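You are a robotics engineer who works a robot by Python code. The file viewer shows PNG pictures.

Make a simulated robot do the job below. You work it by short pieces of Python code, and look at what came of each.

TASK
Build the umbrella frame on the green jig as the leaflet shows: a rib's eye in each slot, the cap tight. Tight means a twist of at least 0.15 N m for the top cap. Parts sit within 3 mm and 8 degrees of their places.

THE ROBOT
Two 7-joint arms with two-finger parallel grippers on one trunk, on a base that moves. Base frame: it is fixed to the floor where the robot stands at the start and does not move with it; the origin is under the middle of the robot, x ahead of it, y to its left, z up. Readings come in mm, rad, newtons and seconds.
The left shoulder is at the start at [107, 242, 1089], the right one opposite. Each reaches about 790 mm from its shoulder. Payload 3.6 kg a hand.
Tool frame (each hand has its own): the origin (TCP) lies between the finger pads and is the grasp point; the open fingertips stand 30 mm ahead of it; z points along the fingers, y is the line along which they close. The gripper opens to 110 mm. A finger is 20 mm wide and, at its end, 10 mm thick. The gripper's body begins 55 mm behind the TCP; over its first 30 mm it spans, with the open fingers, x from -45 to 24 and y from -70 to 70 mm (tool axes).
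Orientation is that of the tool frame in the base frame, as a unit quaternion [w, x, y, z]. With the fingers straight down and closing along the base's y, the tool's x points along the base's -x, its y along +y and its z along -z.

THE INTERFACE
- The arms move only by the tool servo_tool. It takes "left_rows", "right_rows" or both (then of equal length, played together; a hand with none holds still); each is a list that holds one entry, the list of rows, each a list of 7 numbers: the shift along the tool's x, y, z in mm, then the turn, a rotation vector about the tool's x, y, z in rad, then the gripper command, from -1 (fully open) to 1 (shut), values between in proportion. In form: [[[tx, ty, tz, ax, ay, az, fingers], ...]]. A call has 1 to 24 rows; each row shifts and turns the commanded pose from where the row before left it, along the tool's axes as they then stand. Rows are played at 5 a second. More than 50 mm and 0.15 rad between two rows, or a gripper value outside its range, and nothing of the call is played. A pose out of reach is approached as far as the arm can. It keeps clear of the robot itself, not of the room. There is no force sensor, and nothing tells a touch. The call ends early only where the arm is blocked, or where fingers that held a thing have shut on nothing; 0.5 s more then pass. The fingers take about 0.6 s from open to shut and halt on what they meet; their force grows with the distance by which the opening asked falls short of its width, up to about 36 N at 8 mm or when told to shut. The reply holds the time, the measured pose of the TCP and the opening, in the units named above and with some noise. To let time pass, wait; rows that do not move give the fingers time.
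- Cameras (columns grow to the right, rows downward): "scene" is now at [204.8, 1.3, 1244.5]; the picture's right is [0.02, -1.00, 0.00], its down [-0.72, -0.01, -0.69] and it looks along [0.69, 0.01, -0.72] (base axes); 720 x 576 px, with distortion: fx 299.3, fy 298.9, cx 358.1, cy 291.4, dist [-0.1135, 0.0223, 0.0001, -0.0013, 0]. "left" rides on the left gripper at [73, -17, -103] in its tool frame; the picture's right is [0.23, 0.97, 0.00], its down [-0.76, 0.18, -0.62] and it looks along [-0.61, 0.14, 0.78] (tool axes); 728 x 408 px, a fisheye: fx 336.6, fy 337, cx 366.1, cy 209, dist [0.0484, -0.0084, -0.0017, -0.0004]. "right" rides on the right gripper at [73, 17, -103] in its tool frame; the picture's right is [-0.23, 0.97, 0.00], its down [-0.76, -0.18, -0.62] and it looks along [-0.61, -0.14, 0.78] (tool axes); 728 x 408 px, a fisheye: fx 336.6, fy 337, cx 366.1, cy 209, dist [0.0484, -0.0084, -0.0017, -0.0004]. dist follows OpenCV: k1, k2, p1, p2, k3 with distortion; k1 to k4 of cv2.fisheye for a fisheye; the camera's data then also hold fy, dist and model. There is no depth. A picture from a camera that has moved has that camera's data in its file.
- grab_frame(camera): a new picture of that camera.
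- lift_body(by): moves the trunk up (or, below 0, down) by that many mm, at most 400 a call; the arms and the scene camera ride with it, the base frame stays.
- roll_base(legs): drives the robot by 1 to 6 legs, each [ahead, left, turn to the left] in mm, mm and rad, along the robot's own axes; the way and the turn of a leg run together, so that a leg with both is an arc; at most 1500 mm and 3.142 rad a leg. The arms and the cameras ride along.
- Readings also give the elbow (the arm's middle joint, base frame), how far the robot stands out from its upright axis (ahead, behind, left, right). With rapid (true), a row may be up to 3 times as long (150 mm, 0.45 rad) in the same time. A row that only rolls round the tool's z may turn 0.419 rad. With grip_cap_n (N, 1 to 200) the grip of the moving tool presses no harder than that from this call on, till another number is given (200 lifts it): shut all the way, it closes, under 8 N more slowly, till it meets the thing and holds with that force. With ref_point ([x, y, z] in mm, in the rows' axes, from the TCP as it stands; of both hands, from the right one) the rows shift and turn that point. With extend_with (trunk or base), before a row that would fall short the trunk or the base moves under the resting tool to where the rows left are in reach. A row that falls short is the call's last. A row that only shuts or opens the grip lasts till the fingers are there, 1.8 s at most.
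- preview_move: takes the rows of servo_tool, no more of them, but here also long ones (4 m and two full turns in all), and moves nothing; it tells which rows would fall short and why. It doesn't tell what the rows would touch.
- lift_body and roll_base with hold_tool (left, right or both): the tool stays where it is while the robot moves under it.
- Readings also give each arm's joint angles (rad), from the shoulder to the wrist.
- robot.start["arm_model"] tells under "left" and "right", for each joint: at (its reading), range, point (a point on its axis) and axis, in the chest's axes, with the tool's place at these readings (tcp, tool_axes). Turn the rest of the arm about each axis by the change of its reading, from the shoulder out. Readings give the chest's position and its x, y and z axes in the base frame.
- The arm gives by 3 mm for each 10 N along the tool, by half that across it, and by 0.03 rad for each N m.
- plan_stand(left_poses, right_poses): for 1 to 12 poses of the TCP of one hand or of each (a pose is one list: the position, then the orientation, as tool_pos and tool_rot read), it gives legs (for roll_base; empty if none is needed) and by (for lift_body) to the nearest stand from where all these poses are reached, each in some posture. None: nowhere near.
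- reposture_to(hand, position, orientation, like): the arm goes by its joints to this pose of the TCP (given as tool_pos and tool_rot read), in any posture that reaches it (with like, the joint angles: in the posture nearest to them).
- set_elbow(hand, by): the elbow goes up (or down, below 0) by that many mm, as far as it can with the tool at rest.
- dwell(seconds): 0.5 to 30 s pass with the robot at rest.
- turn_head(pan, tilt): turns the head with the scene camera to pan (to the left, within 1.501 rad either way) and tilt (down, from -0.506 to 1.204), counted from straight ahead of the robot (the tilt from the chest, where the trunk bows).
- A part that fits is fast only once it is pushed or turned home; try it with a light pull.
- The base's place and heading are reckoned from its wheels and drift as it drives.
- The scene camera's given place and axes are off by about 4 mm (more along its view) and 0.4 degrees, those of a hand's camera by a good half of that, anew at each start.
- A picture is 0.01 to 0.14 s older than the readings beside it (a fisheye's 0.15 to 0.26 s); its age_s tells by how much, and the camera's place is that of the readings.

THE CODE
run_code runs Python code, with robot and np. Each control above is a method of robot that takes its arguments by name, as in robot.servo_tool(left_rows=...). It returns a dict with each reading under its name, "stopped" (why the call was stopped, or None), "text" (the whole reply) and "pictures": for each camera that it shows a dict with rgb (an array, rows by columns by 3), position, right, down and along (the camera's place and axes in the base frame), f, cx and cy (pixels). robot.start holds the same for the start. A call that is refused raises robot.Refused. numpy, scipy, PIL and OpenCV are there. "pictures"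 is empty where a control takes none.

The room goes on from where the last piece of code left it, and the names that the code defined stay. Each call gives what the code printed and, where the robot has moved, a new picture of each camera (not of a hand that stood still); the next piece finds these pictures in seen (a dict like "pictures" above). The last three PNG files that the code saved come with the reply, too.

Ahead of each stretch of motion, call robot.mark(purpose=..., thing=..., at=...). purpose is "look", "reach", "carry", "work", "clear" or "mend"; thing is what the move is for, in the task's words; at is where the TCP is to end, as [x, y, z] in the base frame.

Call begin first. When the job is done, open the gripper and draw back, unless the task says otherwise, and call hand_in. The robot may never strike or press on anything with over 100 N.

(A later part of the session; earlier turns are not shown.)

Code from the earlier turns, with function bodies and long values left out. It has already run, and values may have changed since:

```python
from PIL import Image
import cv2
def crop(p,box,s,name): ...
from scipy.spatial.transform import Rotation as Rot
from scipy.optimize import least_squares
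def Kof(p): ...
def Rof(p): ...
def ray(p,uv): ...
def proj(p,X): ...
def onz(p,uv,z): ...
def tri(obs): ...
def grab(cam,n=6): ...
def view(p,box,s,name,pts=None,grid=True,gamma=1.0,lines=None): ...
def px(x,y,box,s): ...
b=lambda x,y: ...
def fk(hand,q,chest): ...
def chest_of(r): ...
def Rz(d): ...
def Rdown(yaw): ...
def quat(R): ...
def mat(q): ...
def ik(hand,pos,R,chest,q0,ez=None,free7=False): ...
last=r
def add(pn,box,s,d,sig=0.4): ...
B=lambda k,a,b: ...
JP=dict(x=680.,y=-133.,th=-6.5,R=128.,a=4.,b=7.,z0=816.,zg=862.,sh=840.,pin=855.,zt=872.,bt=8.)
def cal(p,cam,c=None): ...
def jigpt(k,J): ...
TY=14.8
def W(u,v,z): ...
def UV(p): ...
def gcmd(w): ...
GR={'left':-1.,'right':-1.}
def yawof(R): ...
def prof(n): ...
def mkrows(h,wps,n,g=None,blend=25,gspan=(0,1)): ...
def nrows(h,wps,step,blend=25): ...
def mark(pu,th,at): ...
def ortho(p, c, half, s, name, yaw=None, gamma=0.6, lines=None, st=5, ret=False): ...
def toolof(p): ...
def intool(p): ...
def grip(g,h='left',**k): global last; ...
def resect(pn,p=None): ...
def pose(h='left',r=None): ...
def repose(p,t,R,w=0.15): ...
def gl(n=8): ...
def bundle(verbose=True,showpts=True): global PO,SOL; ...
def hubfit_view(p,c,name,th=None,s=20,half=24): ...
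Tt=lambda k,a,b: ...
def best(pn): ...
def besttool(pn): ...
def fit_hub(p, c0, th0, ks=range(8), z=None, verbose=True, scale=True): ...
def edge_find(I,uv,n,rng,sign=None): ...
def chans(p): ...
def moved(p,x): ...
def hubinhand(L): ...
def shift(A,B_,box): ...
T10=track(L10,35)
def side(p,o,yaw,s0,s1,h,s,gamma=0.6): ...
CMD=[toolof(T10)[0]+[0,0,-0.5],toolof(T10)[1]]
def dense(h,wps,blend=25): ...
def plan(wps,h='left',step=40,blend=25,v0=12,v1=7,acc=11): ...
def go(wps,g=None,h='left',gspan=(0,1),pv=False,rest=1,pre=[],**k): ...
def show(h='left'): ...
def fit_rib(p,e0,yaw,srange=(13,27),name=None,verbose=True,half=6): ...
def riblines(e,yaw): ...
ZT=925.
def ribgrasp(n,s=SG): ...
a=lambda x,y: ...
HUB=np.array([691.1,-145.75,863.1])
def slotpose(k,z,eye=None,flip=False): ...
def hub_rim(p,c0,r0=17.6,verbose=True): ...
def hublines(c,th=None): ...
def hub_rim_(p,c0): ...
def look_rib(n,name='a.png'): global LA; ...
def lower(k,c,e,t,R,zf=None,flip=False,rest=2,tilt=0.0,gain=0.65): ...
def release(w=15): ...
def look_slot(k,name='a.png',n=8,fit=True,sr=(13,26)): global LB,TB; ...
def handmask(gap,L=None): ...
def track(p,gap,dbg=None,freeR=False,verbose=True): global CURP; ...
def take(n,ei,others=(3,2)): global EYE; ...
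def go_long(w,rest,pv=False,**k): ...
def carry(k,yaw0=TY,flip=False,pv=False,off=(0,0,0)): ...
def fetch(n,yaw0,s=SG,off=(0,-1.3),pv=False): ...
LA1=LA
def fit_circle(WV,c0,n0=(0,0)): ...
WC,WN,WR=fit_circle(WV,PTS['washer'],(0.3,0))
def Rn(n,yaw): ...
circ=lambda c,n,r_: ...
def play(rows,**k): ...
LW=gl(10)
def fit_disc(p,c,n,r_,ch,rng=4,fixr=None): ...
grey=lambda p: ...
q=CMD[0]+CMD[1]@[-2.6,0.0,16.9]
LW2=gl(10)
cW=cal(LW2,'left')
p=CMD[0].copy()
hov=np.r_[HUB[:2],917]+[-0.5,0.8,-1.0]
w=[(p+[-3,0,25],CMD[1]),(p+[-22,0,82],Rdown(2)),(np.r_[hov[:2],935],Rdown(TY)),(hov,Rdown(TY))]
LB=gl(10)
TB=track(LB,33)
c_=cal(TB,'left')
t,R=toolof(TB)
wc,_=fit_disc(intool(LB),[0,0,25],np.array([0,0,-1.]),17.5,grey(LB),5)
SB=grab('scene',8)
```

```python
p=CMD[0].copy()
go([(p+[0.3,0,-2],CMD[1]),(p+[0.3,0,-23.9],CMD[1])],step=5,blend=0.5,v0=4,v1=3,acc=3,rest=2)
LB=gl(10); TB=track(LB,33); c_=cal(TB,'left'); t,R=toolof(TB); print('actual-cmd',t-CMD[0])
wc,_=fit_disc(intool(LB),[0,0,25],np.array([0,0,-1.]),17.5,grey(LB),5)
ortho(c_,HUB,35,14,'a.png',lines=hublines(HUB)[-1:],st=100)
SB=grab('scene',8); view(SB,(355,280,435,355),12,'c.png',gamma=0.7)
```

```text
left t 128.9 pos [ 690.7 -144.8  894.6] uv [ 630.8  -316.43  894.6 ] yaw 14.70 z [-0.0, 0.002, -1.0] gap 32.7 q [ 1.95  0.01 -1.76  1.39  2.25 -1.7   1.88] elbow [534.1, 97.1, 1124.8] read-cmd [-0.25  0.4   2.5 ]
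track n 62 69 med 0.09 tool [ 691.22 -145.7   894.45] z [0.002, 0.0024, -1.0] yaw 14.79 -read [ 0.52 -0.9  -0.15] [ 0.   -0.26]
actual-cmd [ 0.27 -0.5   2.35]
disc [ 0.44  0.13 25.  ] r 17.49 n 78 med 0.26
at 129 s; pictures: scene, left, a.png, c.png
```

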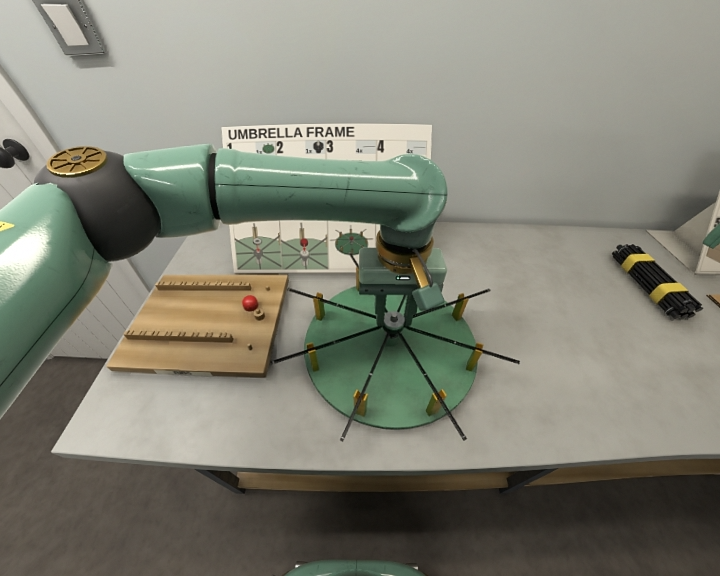

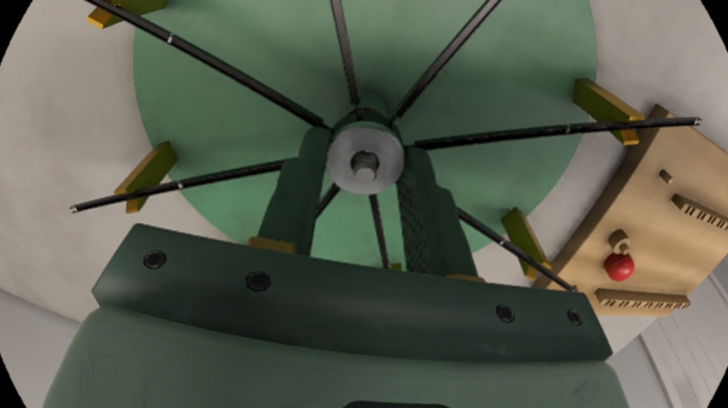

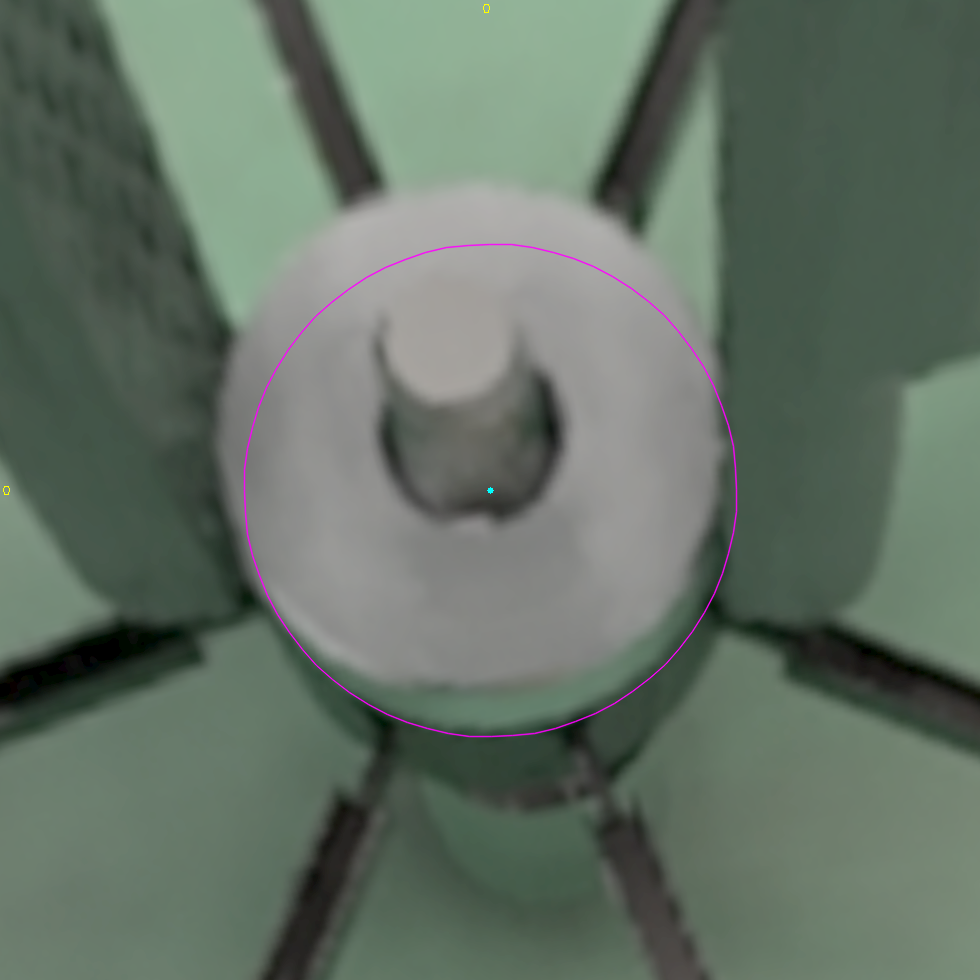

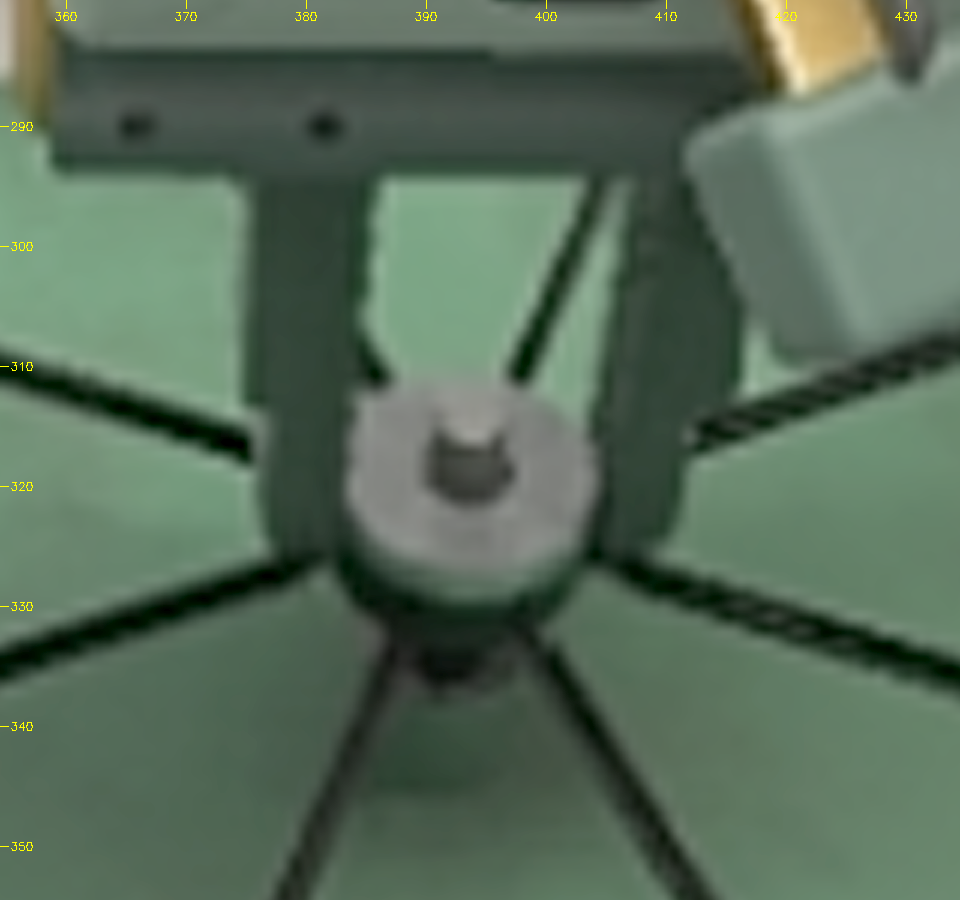

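```python
def redmask(p):
    im=p['rgb'].astype(np.float32); return cv2.GaussianBlur((im[...,0]-im[...,1])/(im[...,0]+im[...,1]+10),(0,0),0.5)
CV=[best('L2'),best('L5'),cal(TB,'left'),cal(LA1,'left'),best('L1'),cal(T10,'left')]
c0=W(694,-58,827); obs=[]
for p_ in CV:
    m=(redmask(p_)>0.3).astype(np.uint8); n_,lab,stt,cen=cv2.connectedComponentsWithStats(m); u=proj(p_,c0); i=1+np.argmin(np.linalg.norm(cen[1:]-u,axis=1)+1000*(stt[1:,4]<100)); obs.append((p_,cen[i]))
CAPC,res=tri(obs); print(CAPC,UV(CAPC),res)
ims=[]
for p_ in (CV[2],CV[3],CV[0]):
    d=CAPC-p_['position']; ims.append(side(p_,np.r_[CAPC[:2],827],np.degrees(np.arctan2(d[1],d[0]))-90,-20,20,30,10,0.8)); print(np.degrees(np.arctan2(-d[2],np.hypot(*d[:2]))))
Image.fromarray(np.hstack(ims)).save('a.png')
ortho(cal(LW2,'left'),np.r_[CAPC[:2],828],20,15,'b.png');
```

```text
[692.79 125.22 827.37] [701.79 -55.9  827.37] [array([0.1, 0.8]), array([0.2, 0. ]), array([-0.1, -1.1]), array([-0.6,  1.1]), array([-0.1,  0.7]), array([ 0.2, -1.4])]
28.385075031800383
30.557577575945313
46.97135374613279
at 129 s; pictures: a.png, b.png
```

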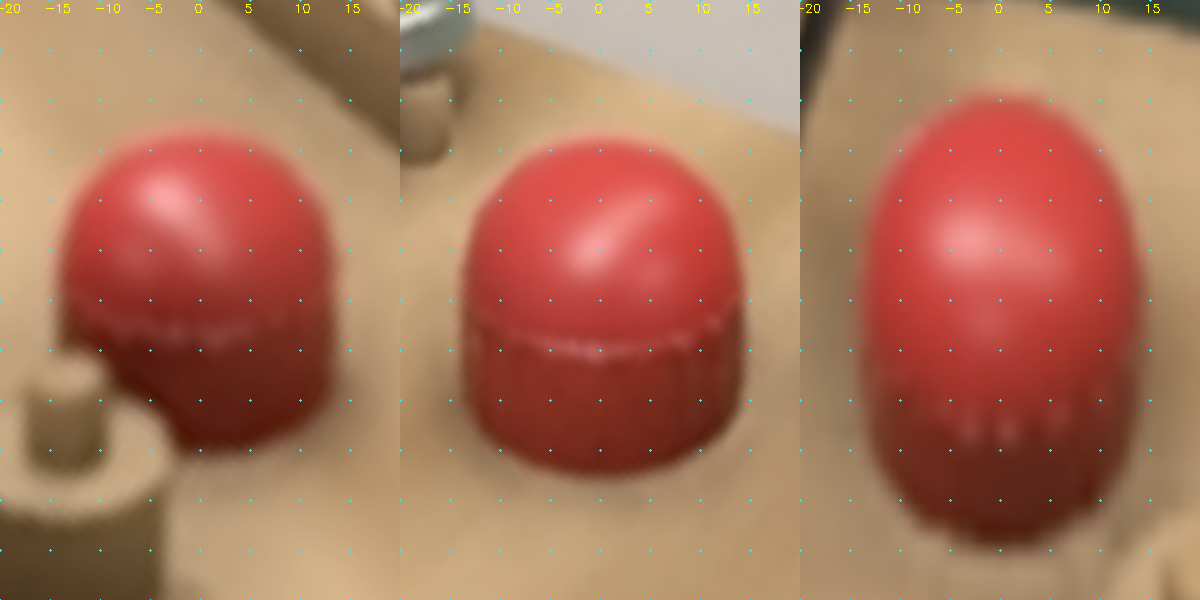

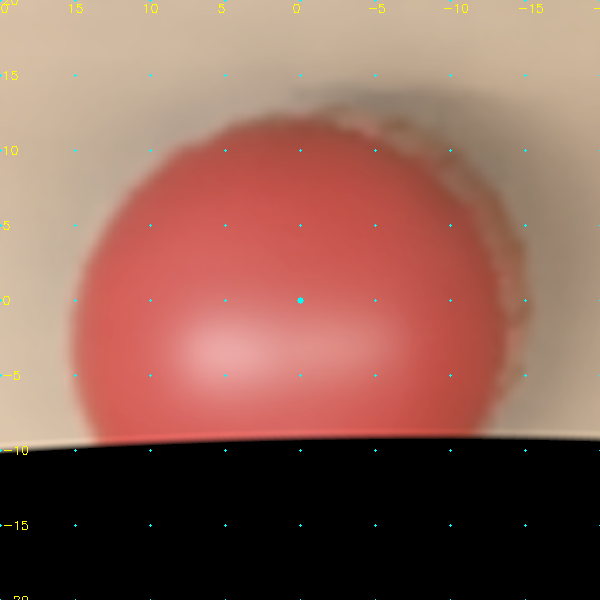

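```python
mark('clear','washer',np.r_[CMD[0][:2],ZT])
play({'left':[[0,0,-0.6,0,0,0,gcmd(42)],[0,0,0,0,0,0,gcmd(42)]]}); print(last['left_finger_gap']); assert last['left_finger_gap']>40
YC=70.; gC=W(701.0,-56.2,849.3); p=CMD[0].copy()
w=[(np.r_[p[:2],ZT+3],CMD[1]),(np.r_[gC[:2],ZT-8],Rdown(YC)),(gC,Rdown(YC))]
go_long(w,2,True); mark('reach','top cap',gC); go_long(w,2)
LC=gl(10); print(LC['stated'][0])
def caplines(c,n=np.array([0,0,1.])): return [circ(c,n,14),circ(c+n*13,n,14)]
def cap_edges(p,c):
    m=redmask(p); b=(m>0.3).astype(np.uint8); n_,lab,stt,cen=cv2.connectedComponentsWithStats(b); u=proj(p,c); i=1+np.argmin(np.linalg.norm(cen[1:]-u,axis=1)+1000*(stt[1:,4]<100))
    return cen[i],stt[i]
tq=intool(LC); print(cap_edges(tq,[0,0,22]))
view(tq,(300,100,430,230),8,'a.png',gamma=0.7,lines=caplines(np.array([0,0,33.]),np.array([0,0,-1.])))
SB=grab('scene',8); view(SB,(215,270,285,330),12,'c.png',gamma=0.7)
```

```text
41.6
rows 13
13 every row is in reach
left t 132.9 pos [692.8 125.3 851.2] uv [701.82 -55.83 851.2 ] yaw 69.89 z [0.002, 0.001, -1.0] gap 41.6 q [ 1.98  0.61 -1.97  1.54  2.15 -1.51  2.29] elbow [449.7, 261.6, 1119.9] read-cmd [0.7  0.57 1.9 ]
[690.47 125.29 851.39]
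(array([366.66, 163.74]), array([ 335,  129,   65,   70, 3576], dtype=int32))
at 133 s; pictures: scene, left, a.png, c.png
```

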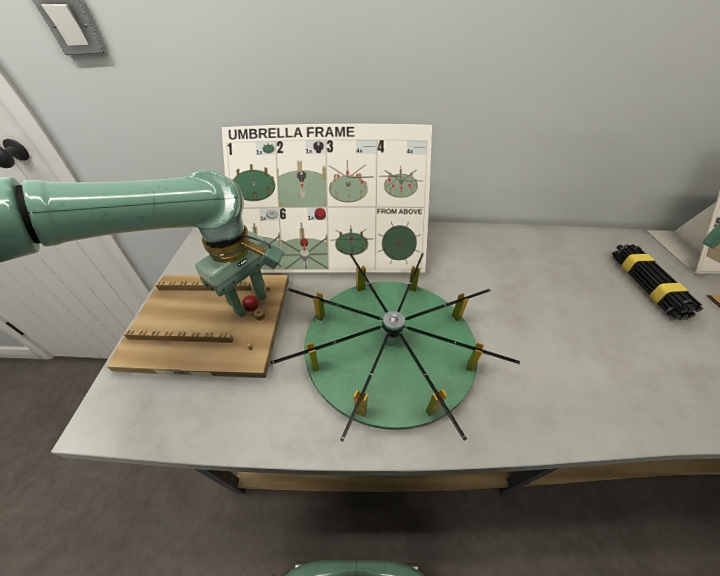

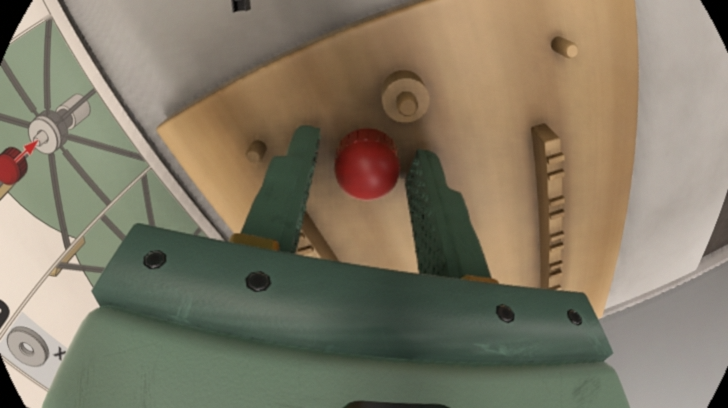

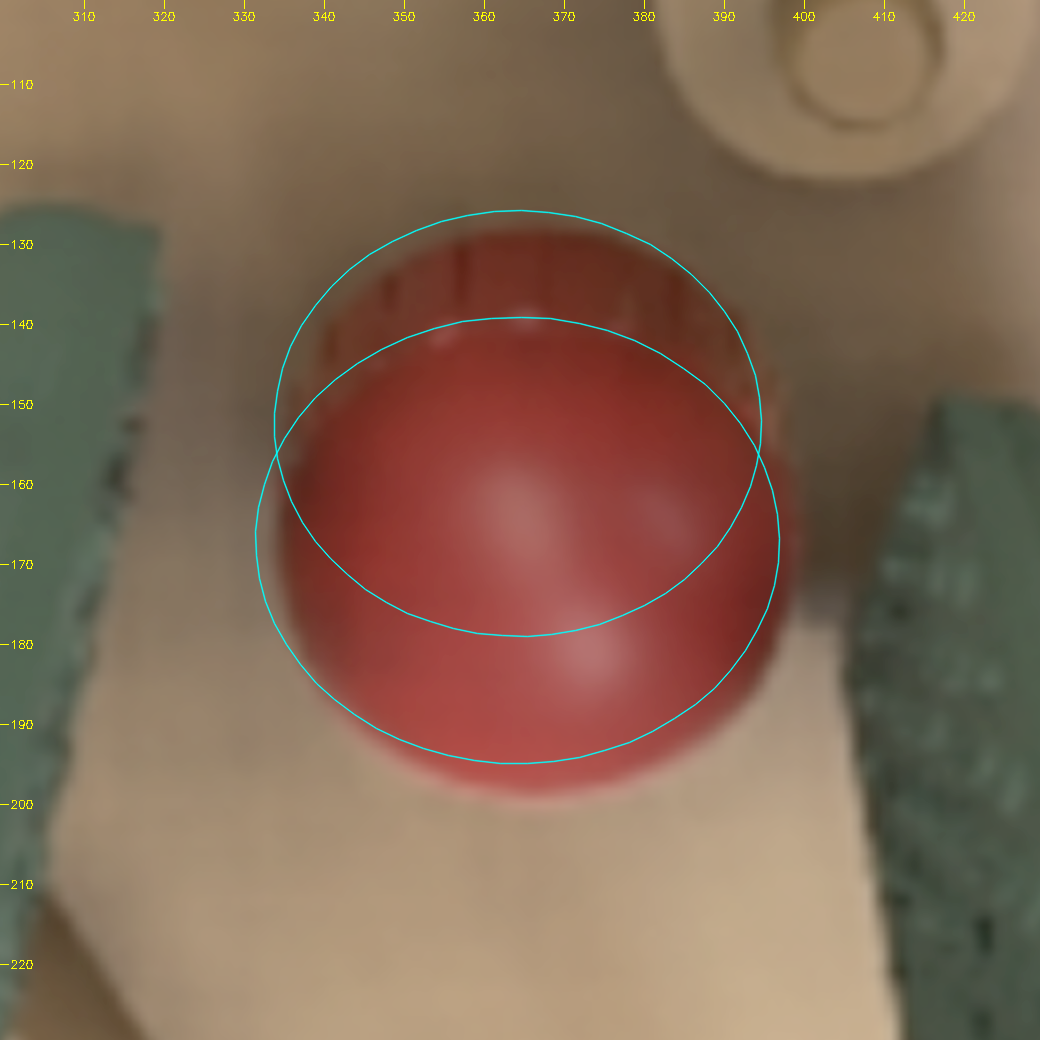

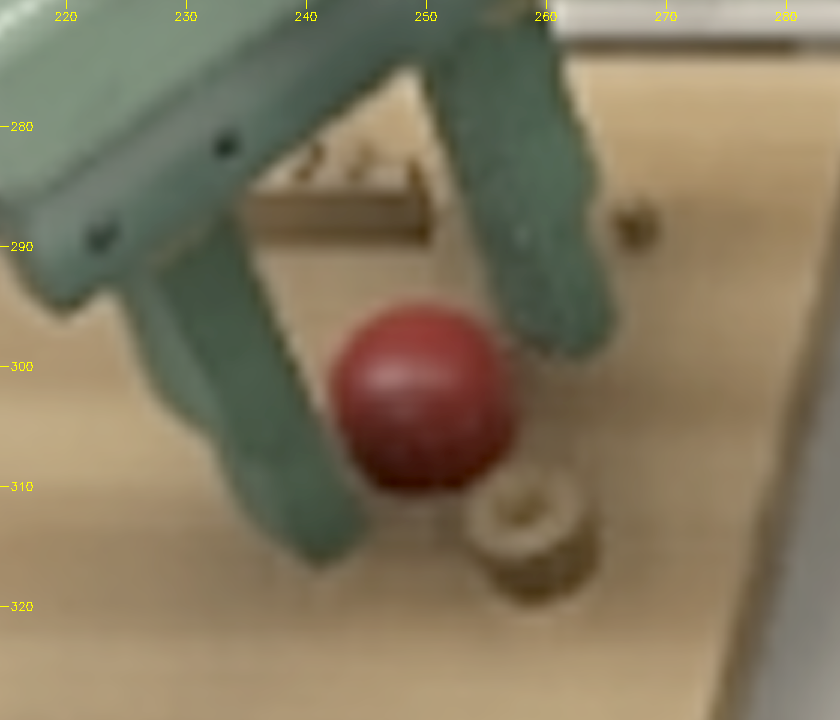

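```python
play({'left':[[-1.4,0.6,0.6,0,0,0,GR['left']],[0,0,0,0,0,0,1]]},grip_cap_n=20); show()
LC=gl(10); tq=intool(LC); print(cap_edges(tq,[0,0,22]),LC['stated'][0])
view(tq,(300,100,430,230),8,'a.png',gamma=0.7,lines=caplines(np.array([0,0,33.]),np.array([0,0,-1.])))
```

```text
left t 134.5 pos [693.8 125.8 850. ] uv [702.92 -55.6  850.  ] yaw 69.89 z [-0.001, 0.002, -1.0] gap 26.6 q [ 1.97  0.61 -1.96  1.53  2.16 -1.52  2.28] elbow [449.6, 262.2, 1121.1] read-cmd [ 1.79 -0.45  1.3 ]
(array([365.29, 161.38]), array([ 335,  126,   63,   71, 3583], dtype=int32)) [692.63 126.29 850.5 ]
at 135 s; pictures: scene, left, a.png
```

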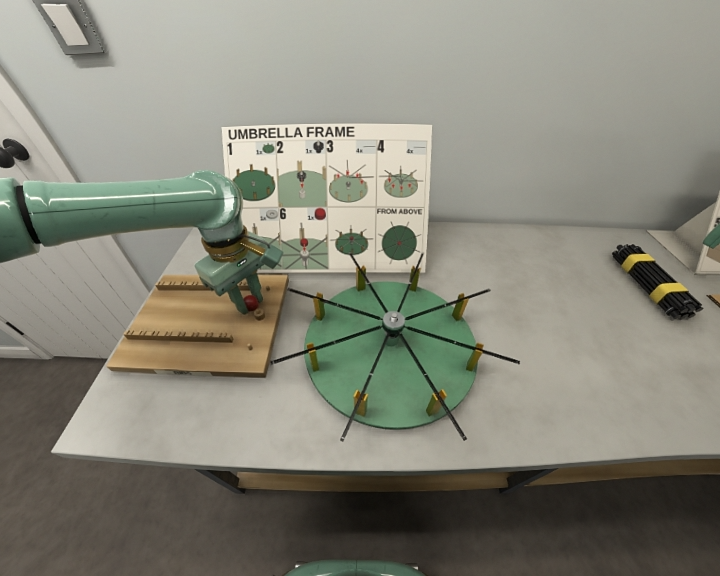

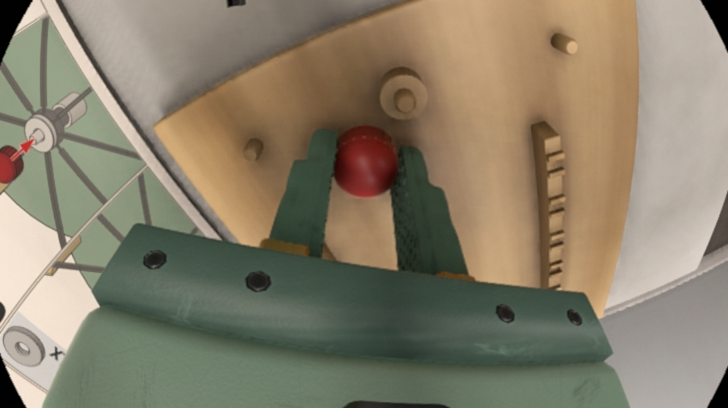

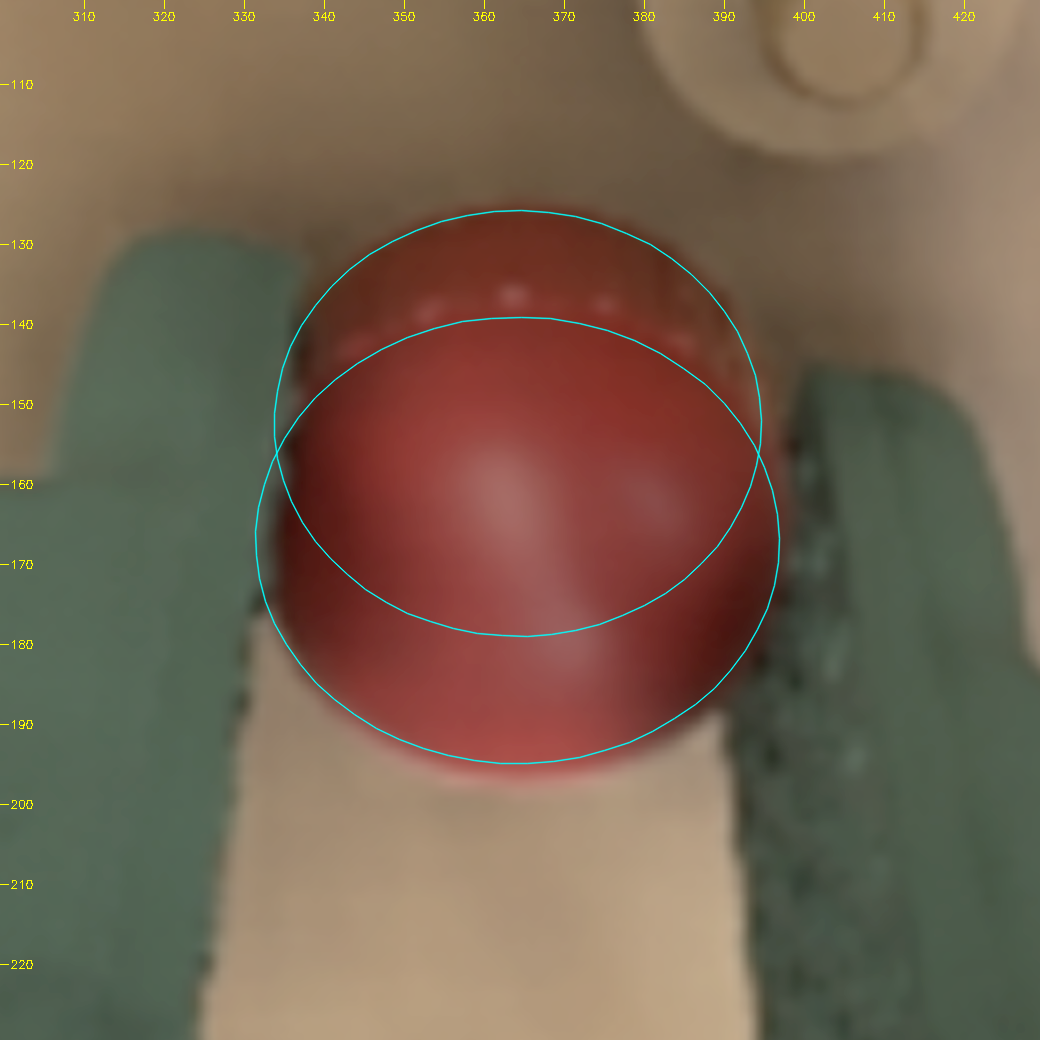

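```python
CAPT=np.array([0.1,0.25,33.]); p=CMD[0].copy()
hov=np.r_[691.25,-145.9,918]+[-0.1,0.5,-1.2]
w=[(np.r_[p[:2],935],CMD[1]),(np.r_[hov[:2],938],Rdown(YC)),(hov,Rdown(YC))]
go(w,pv=True,step=38,blend=25)
mark('carry','top cap onto the hub stud',np.r_[HUB[:2],906])
go(w,step=38,blend=25,rest=2)
def look_cap(name='a.png',sc=True):
    global LB,TB,SB
    LB=gl(10); TB=track(LB,27); c_=cal(TB,'left'); t,R=toolof(TB); print('cap bottom',t+R@CAPT,'actual-cmd',t-CMD[0],1000*Rot.from_matrix(R@CMD[1].T).as_rotvec(),cap_edges(intool(LB),[0,0,22]))
    up=np.array([0,0,1.]); wc=np.r_[HUB[:2],869.1]
    if name: ortho(c_,wc,32,14,name,lines=[circ(wc,up,17.5),circ(wc,up,5)],st=100)
    SB=grab('scene',8)
    if sc: view(SB,(355,280,435,355),11,'c.png',gamma=0.7)
    return t,R
t,R=look_cap()
ortho(cal(TB,'left'),np.r_[HUB[:2],859.9],35,14,'b.png',lines=[L for k in range(8) for L in riblines(np.r_[HUB[:2],859.9]+Rz(JP['th']+45*k)@[11.8,0,0],JP['th']+45*k)[1:]],st=100);
```

```text
14 every row is in reach
left t 137.8 pos [ 691.  -146.3  918. ] uv [ 630.7  -317.96  918.  ] yaw 69.89 z [-0.001, 0.002, -1.0] gap 26.6 q [ 2.12 -0.02 -1.91  1.39  2.4  -1.55  2.73] elbow [530.3, 87.0, 1172.7] read-cmd [-0.15 -0.9   1.2 ]
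track n 77 52 med 0.10 tool [ 691.06 -146.73  918.56] z [0.0001, 0.0018, -1.0] yaw 69.88 -read [ 0.06 -0.43  0.56] [ 0.   -0.32]
cap bottom [ 690.79 -146.68  885.56] actual-cmd [-0.09 -1.33  1.76] [ 1.8  -0.13 -2.14] (array([365.39, 160.72]), array([ 335,  124,   63,   72, 3422], dtype=int32))
at 138 s; pictures: scene, left, a.png, c.png, b.png
```

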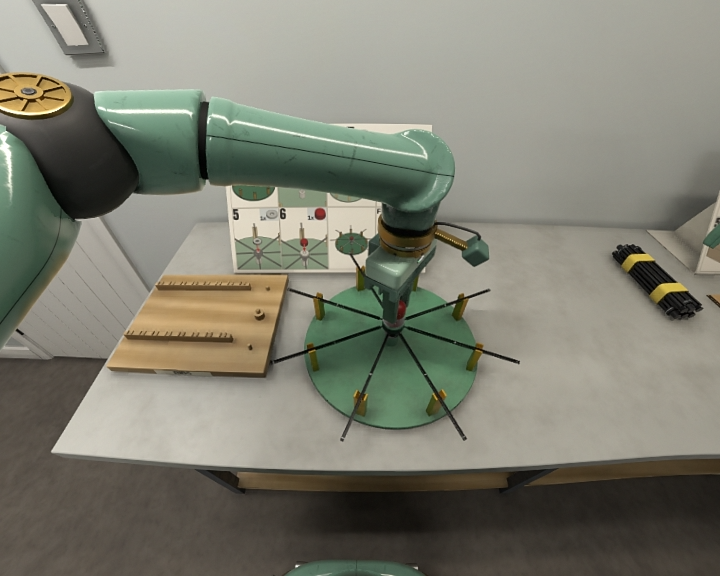

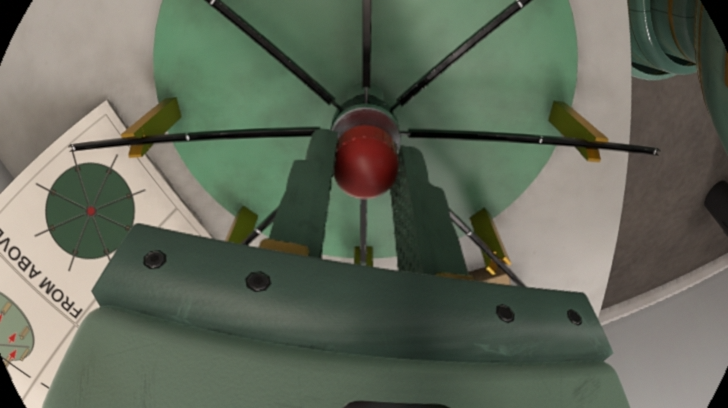

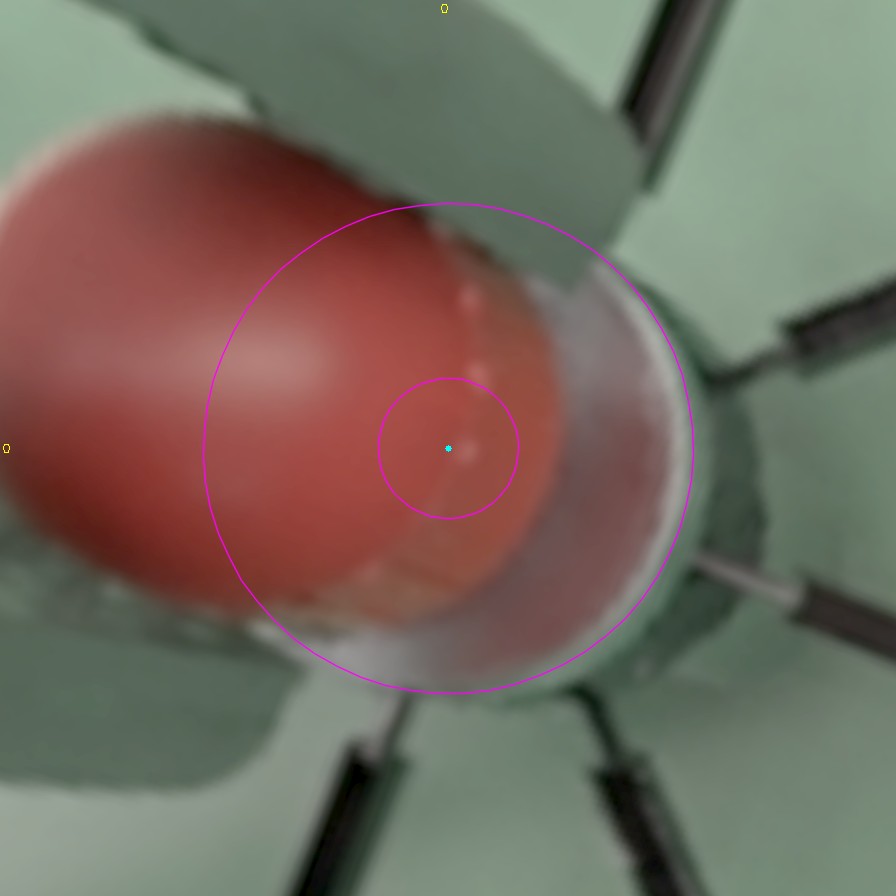

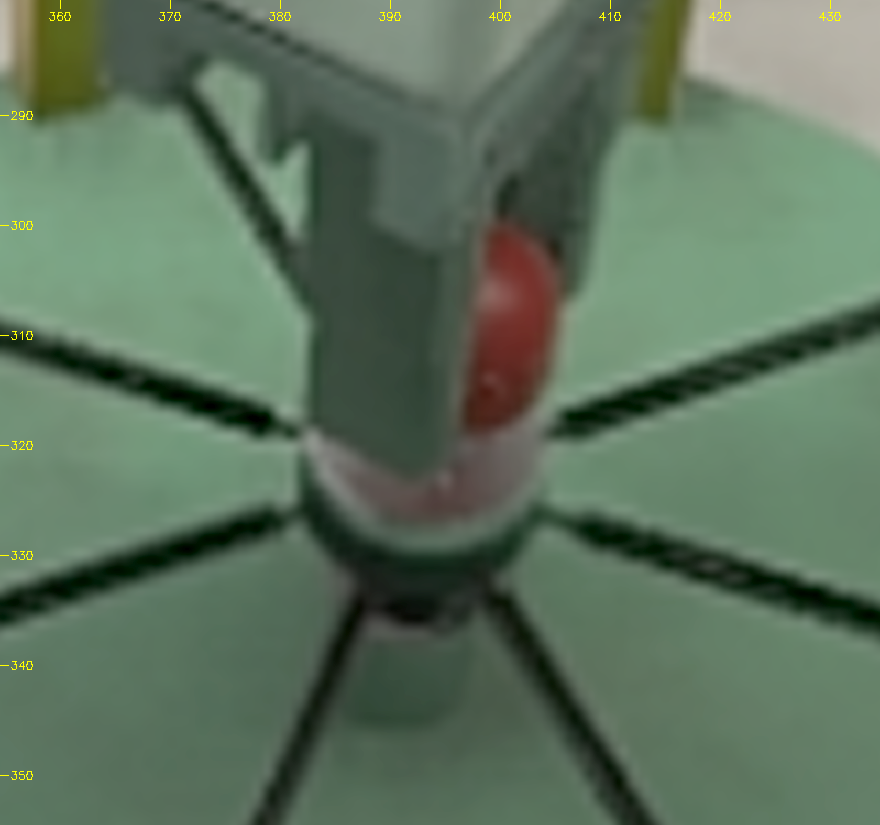

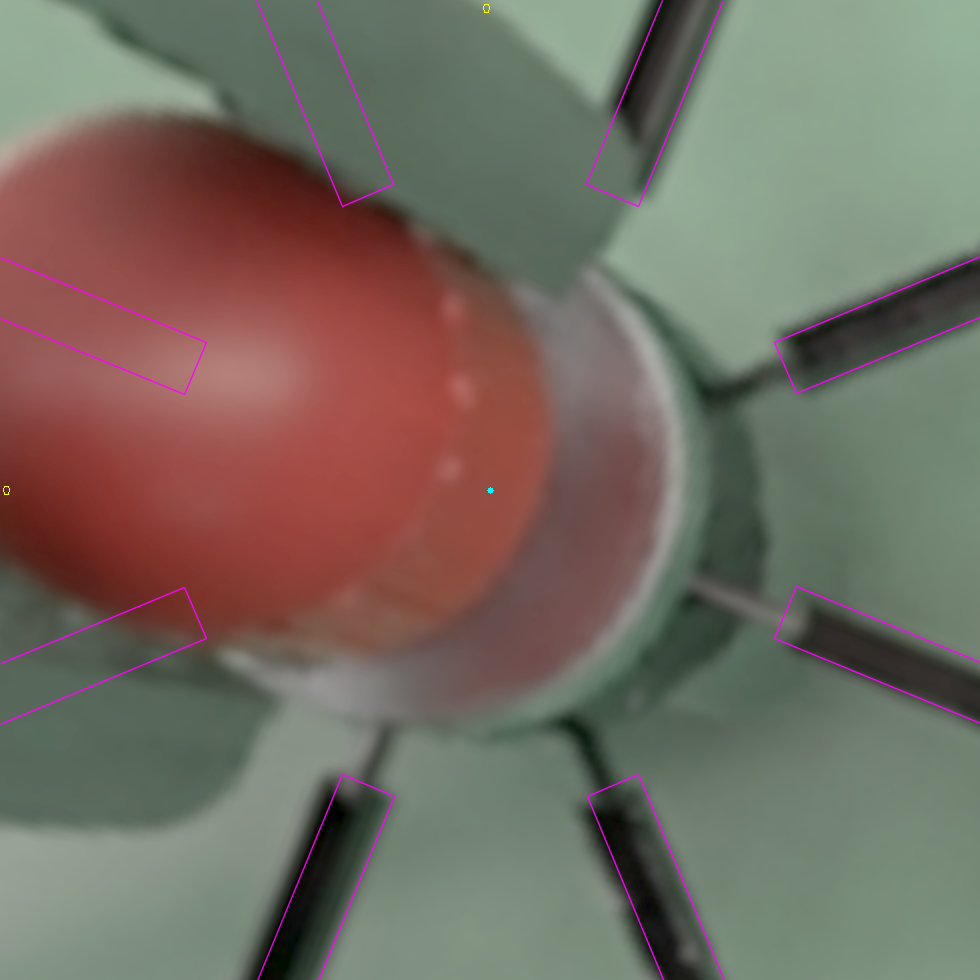

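```python
p=CMD[0].copy()
go([(p+[0.2,0.45,-2],CMD[1]),(p+[0.2,0.45,-11.5],CMD[1])],step=4,blend=0.5,v0=4,v1=3,acc=3,rest=2)
t,R=look_cap()
```

```text
left t 139.1 pos [ 691.8 -144.3  906.6] uv [ 631.99 -316.23  906.6 ] yaw 69.96 z [0.0, 0.0, -1.0] gap 26.6 q [ 2.1  -0.02 -1.92  1.39  2.38 -1.54  2.72] elbow [528.6, 84.9, 1170.4] read-cmd [0.45 0.65 1.3 ]
track n 77 52 med 0.09 tool [ 691.55 -144.97  907.89] z [-0.0004, 0.0024, -1.0] yaw 69.87 -read [-0.25 -0.67  1.29] [ 0.   -0.28]
cap bottom [ 691.27 -144.9   874.89] actual-cmd [ 0.2  -0.02  2.59] [ 2.44  0.39 -2.26] (array([366.26, 158.31]), array([ 335,  116,   63,   80, 3662], dtype=int32))
at 139 s; pictures: scene, left, a.png, c.png
```

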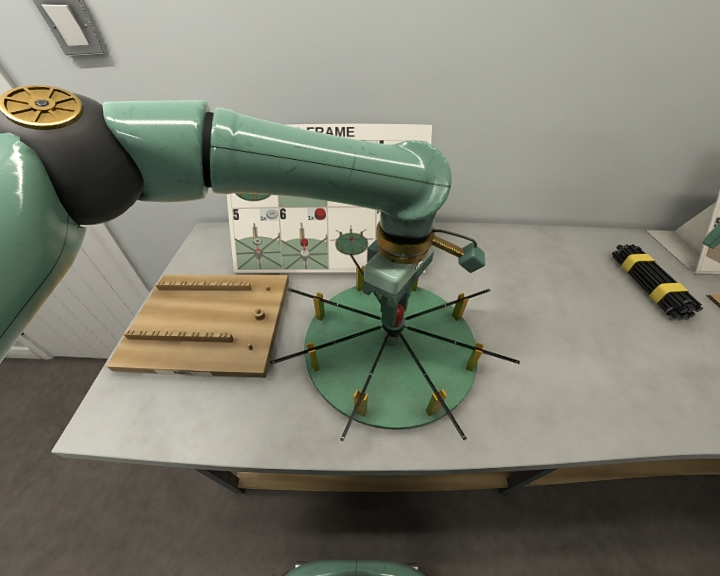

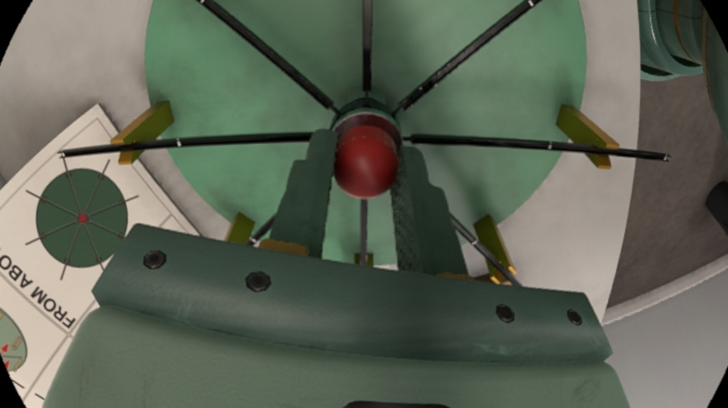

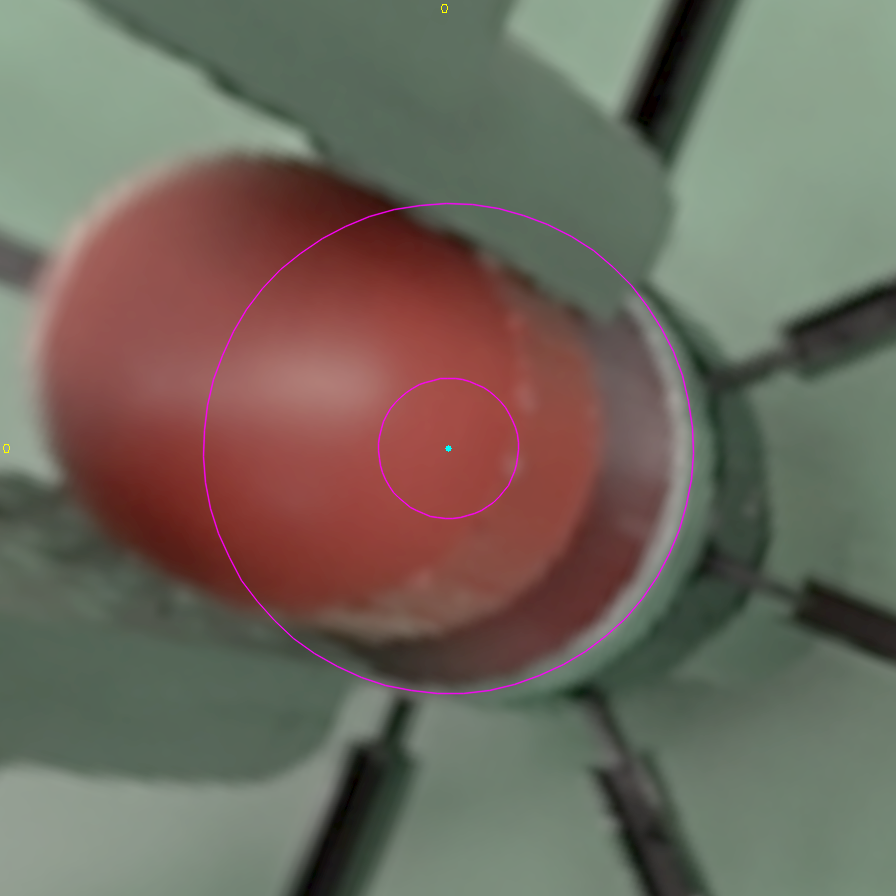

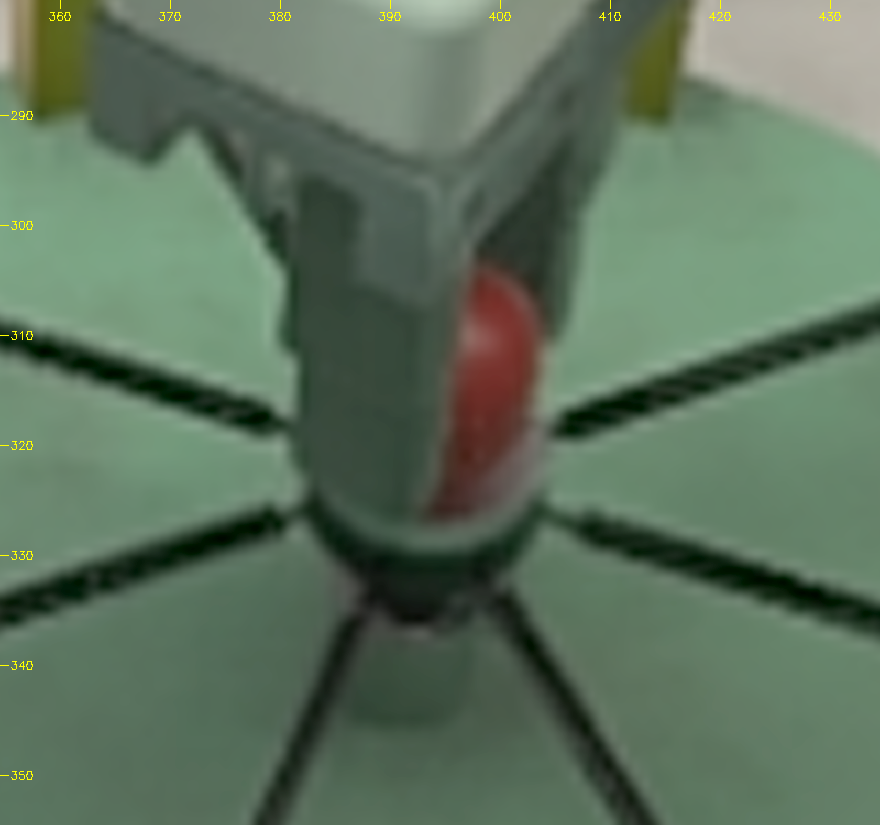

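```python
p=CMD[0].copy()
go([(p+[-0.1,-0.7,-1.5],CMD[1])],step=4,v0=4,v1=4,acc=3,rest=2)
t,R=look_cap(None,False)
```

```text
left t 139.8 pos [ 691.6 -144.5  906.6] uv [ 631.74 -316.37  906.6 ] yaw 69.89 z [0.0, 0.003, -1.0] gap 26.6 q [ 2.1  -0.03 -1.92  1.39  2.38 -1.54  2.73] elbow [534.4, 87.3, 1166.6] read-cmd [0.35 1.15 2.8 ]
track n 77 51 med 0.09 tool [ 691.34 -145.2   907.91] z [0.0018, 0.0047, -1.0] yaw 69.90 -read [-0.26 -0.7   1.31] [ 0.   -0.31]
cap bottom [ 691.13 -145.06  874.91] actual-cmd [0.09 0.45 4.11] [ 4.72 -1.76 -1.79] (array([366.27, 158.27]), array([ 335,  116,   63,   80, 3660], dtype=int32))
at 140 s; pictures: scene
```

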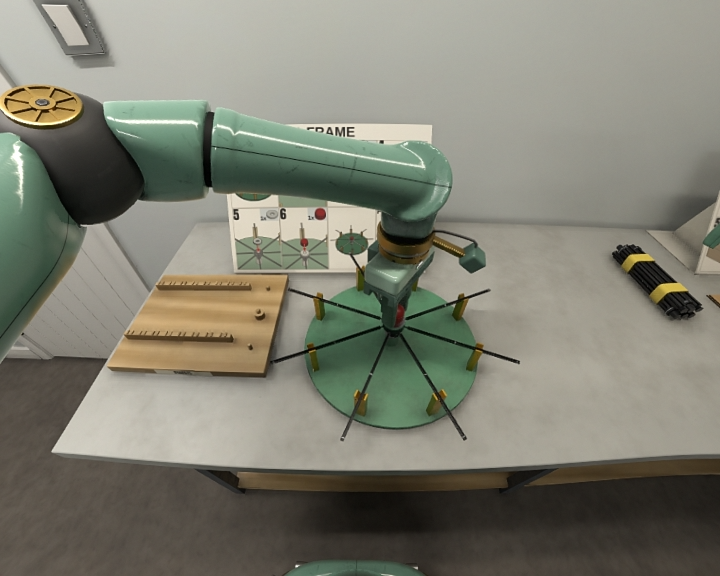

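```python
def screw(deg,feed,rate=0.148,rest=2):
    n=int(np.ceil(abs(np.radians(deg))/rate)); rows=[]; a=np.radians(deg)/n
    d=np.r_[CAPT[:2],0]-Rot.from_rotvec([0,0,a]).apply(np.r_[CAPT[:2],0])
    rows=[[d[0],d[1],feed/n,0,0,a,GR['left']]]*n+[[0,0,0,0,0,0,GR['left']]]*rest
    play({'left':rows}); show()
mark('work','screw the top cap tight',np.r_[HUB[:2],903])
SREF=SB
screw(115,0.7); t,R=look_cap()
```

```text
left t 143.1 pos [ 692.9 -145.9  906.9] uv [ 632.64 -318.06  906.9 ] yaw -44.92 z [0.0, 0.006, -1.0] gap 26.6 q [ 1.83  0.02 -1.57  1.38  2.21 -1.93  0.95] elbow [537.3, 97.1, 1097.3] read-cmd [2.03 0.01 3.8 ]
track n 65 78 med 0.10 tool [ 691.77 -146.86  907.41] z [0.001, 0.005, -1.0] yaw -44.92 -read [-1.13 -0.96  0.51] [ 0.   -0.19]
cap bottom [ 691.91 -146.45  874.41] actual-cmd [ 0.89 -0.96  4.31] [ 5.01 -1.03  1.33] (array([365.69, 155.43]), array([ 336,  114,   61,   82, 3760], dtype=int32))
at 143 s; pictures: scene, left, a.png, c.png
```

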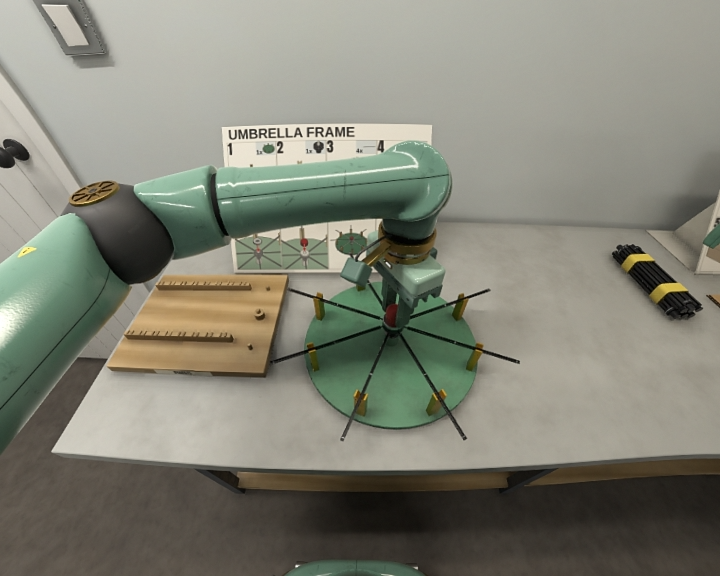

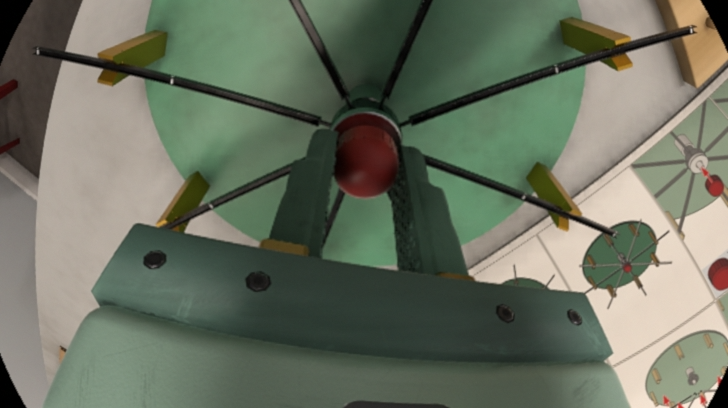

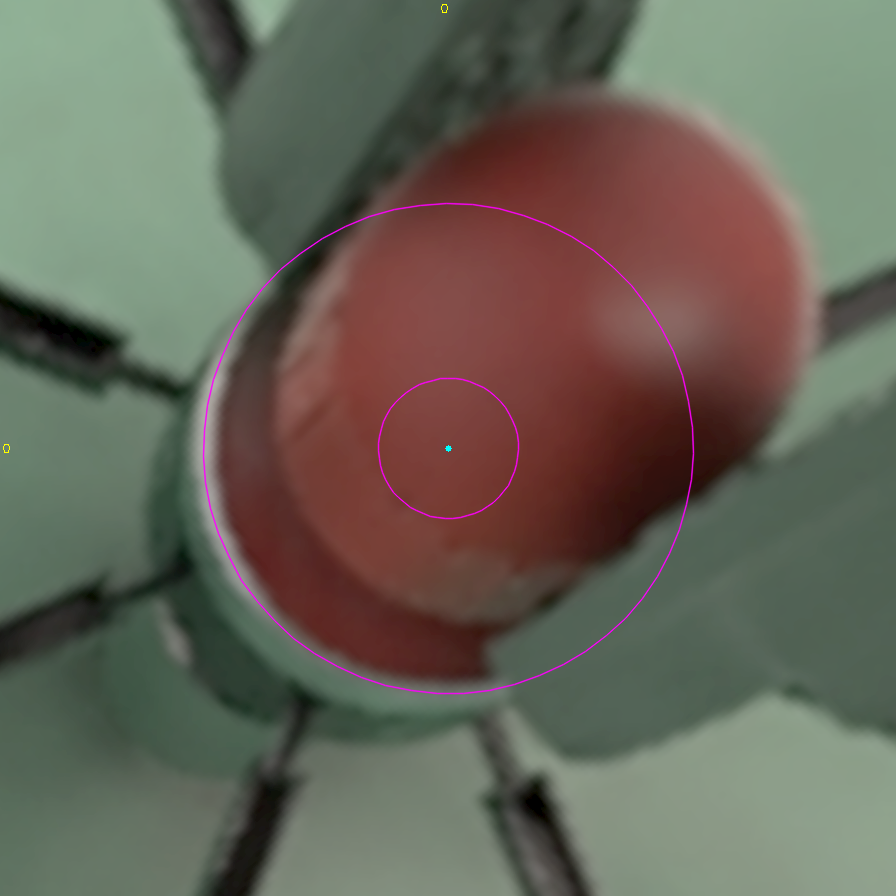

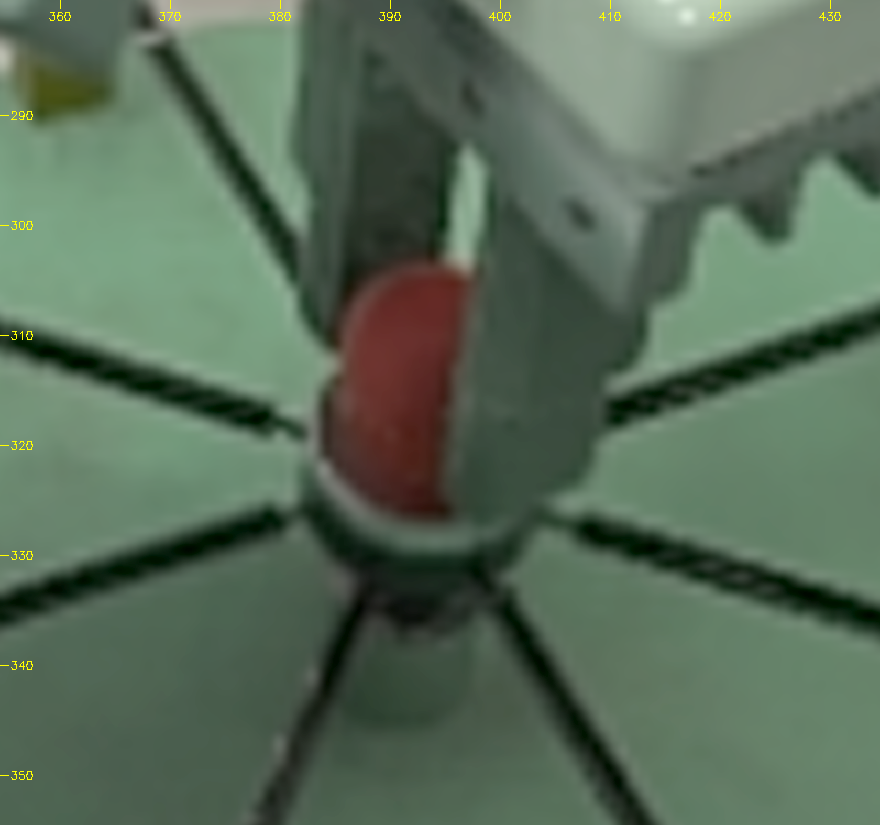

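```python
screw(125,0.7); t,R=look_cap()
```

```text
left t 146.6 pos [ 689.9 -144.9  906.7] uv [ 630.   -316.32  906.7 ] yaw -169.90 z [-0.0, 0.004, -1.0] gap 26.6 q [ 1.54 -0.04 -1.18  1.39  2.15 -2.44 -0.97] elbow [530.3, 81.3, 1014.4] read-cmd [-0.94  0.53  4.3 ]
track n 68 63 med 0.08 tool [ 690.26 -146.3   906.83] z [-0.0039, 0.0032, -1.0] yaw -169.87 -read [ 0.36 -1.4   0.13] [ 0.  -0.2]
cap bottom [ 690.27 -146.42  873.83] actual-cmd [-0.58 -0.87  4.43] [3.22 3.86 2.34] (array([365.29, 156.73]), array([ 336,  117,   62,   79, 3723], dtype=int32))
at 147 s; pictures: scene, left, a.png, c.png
```

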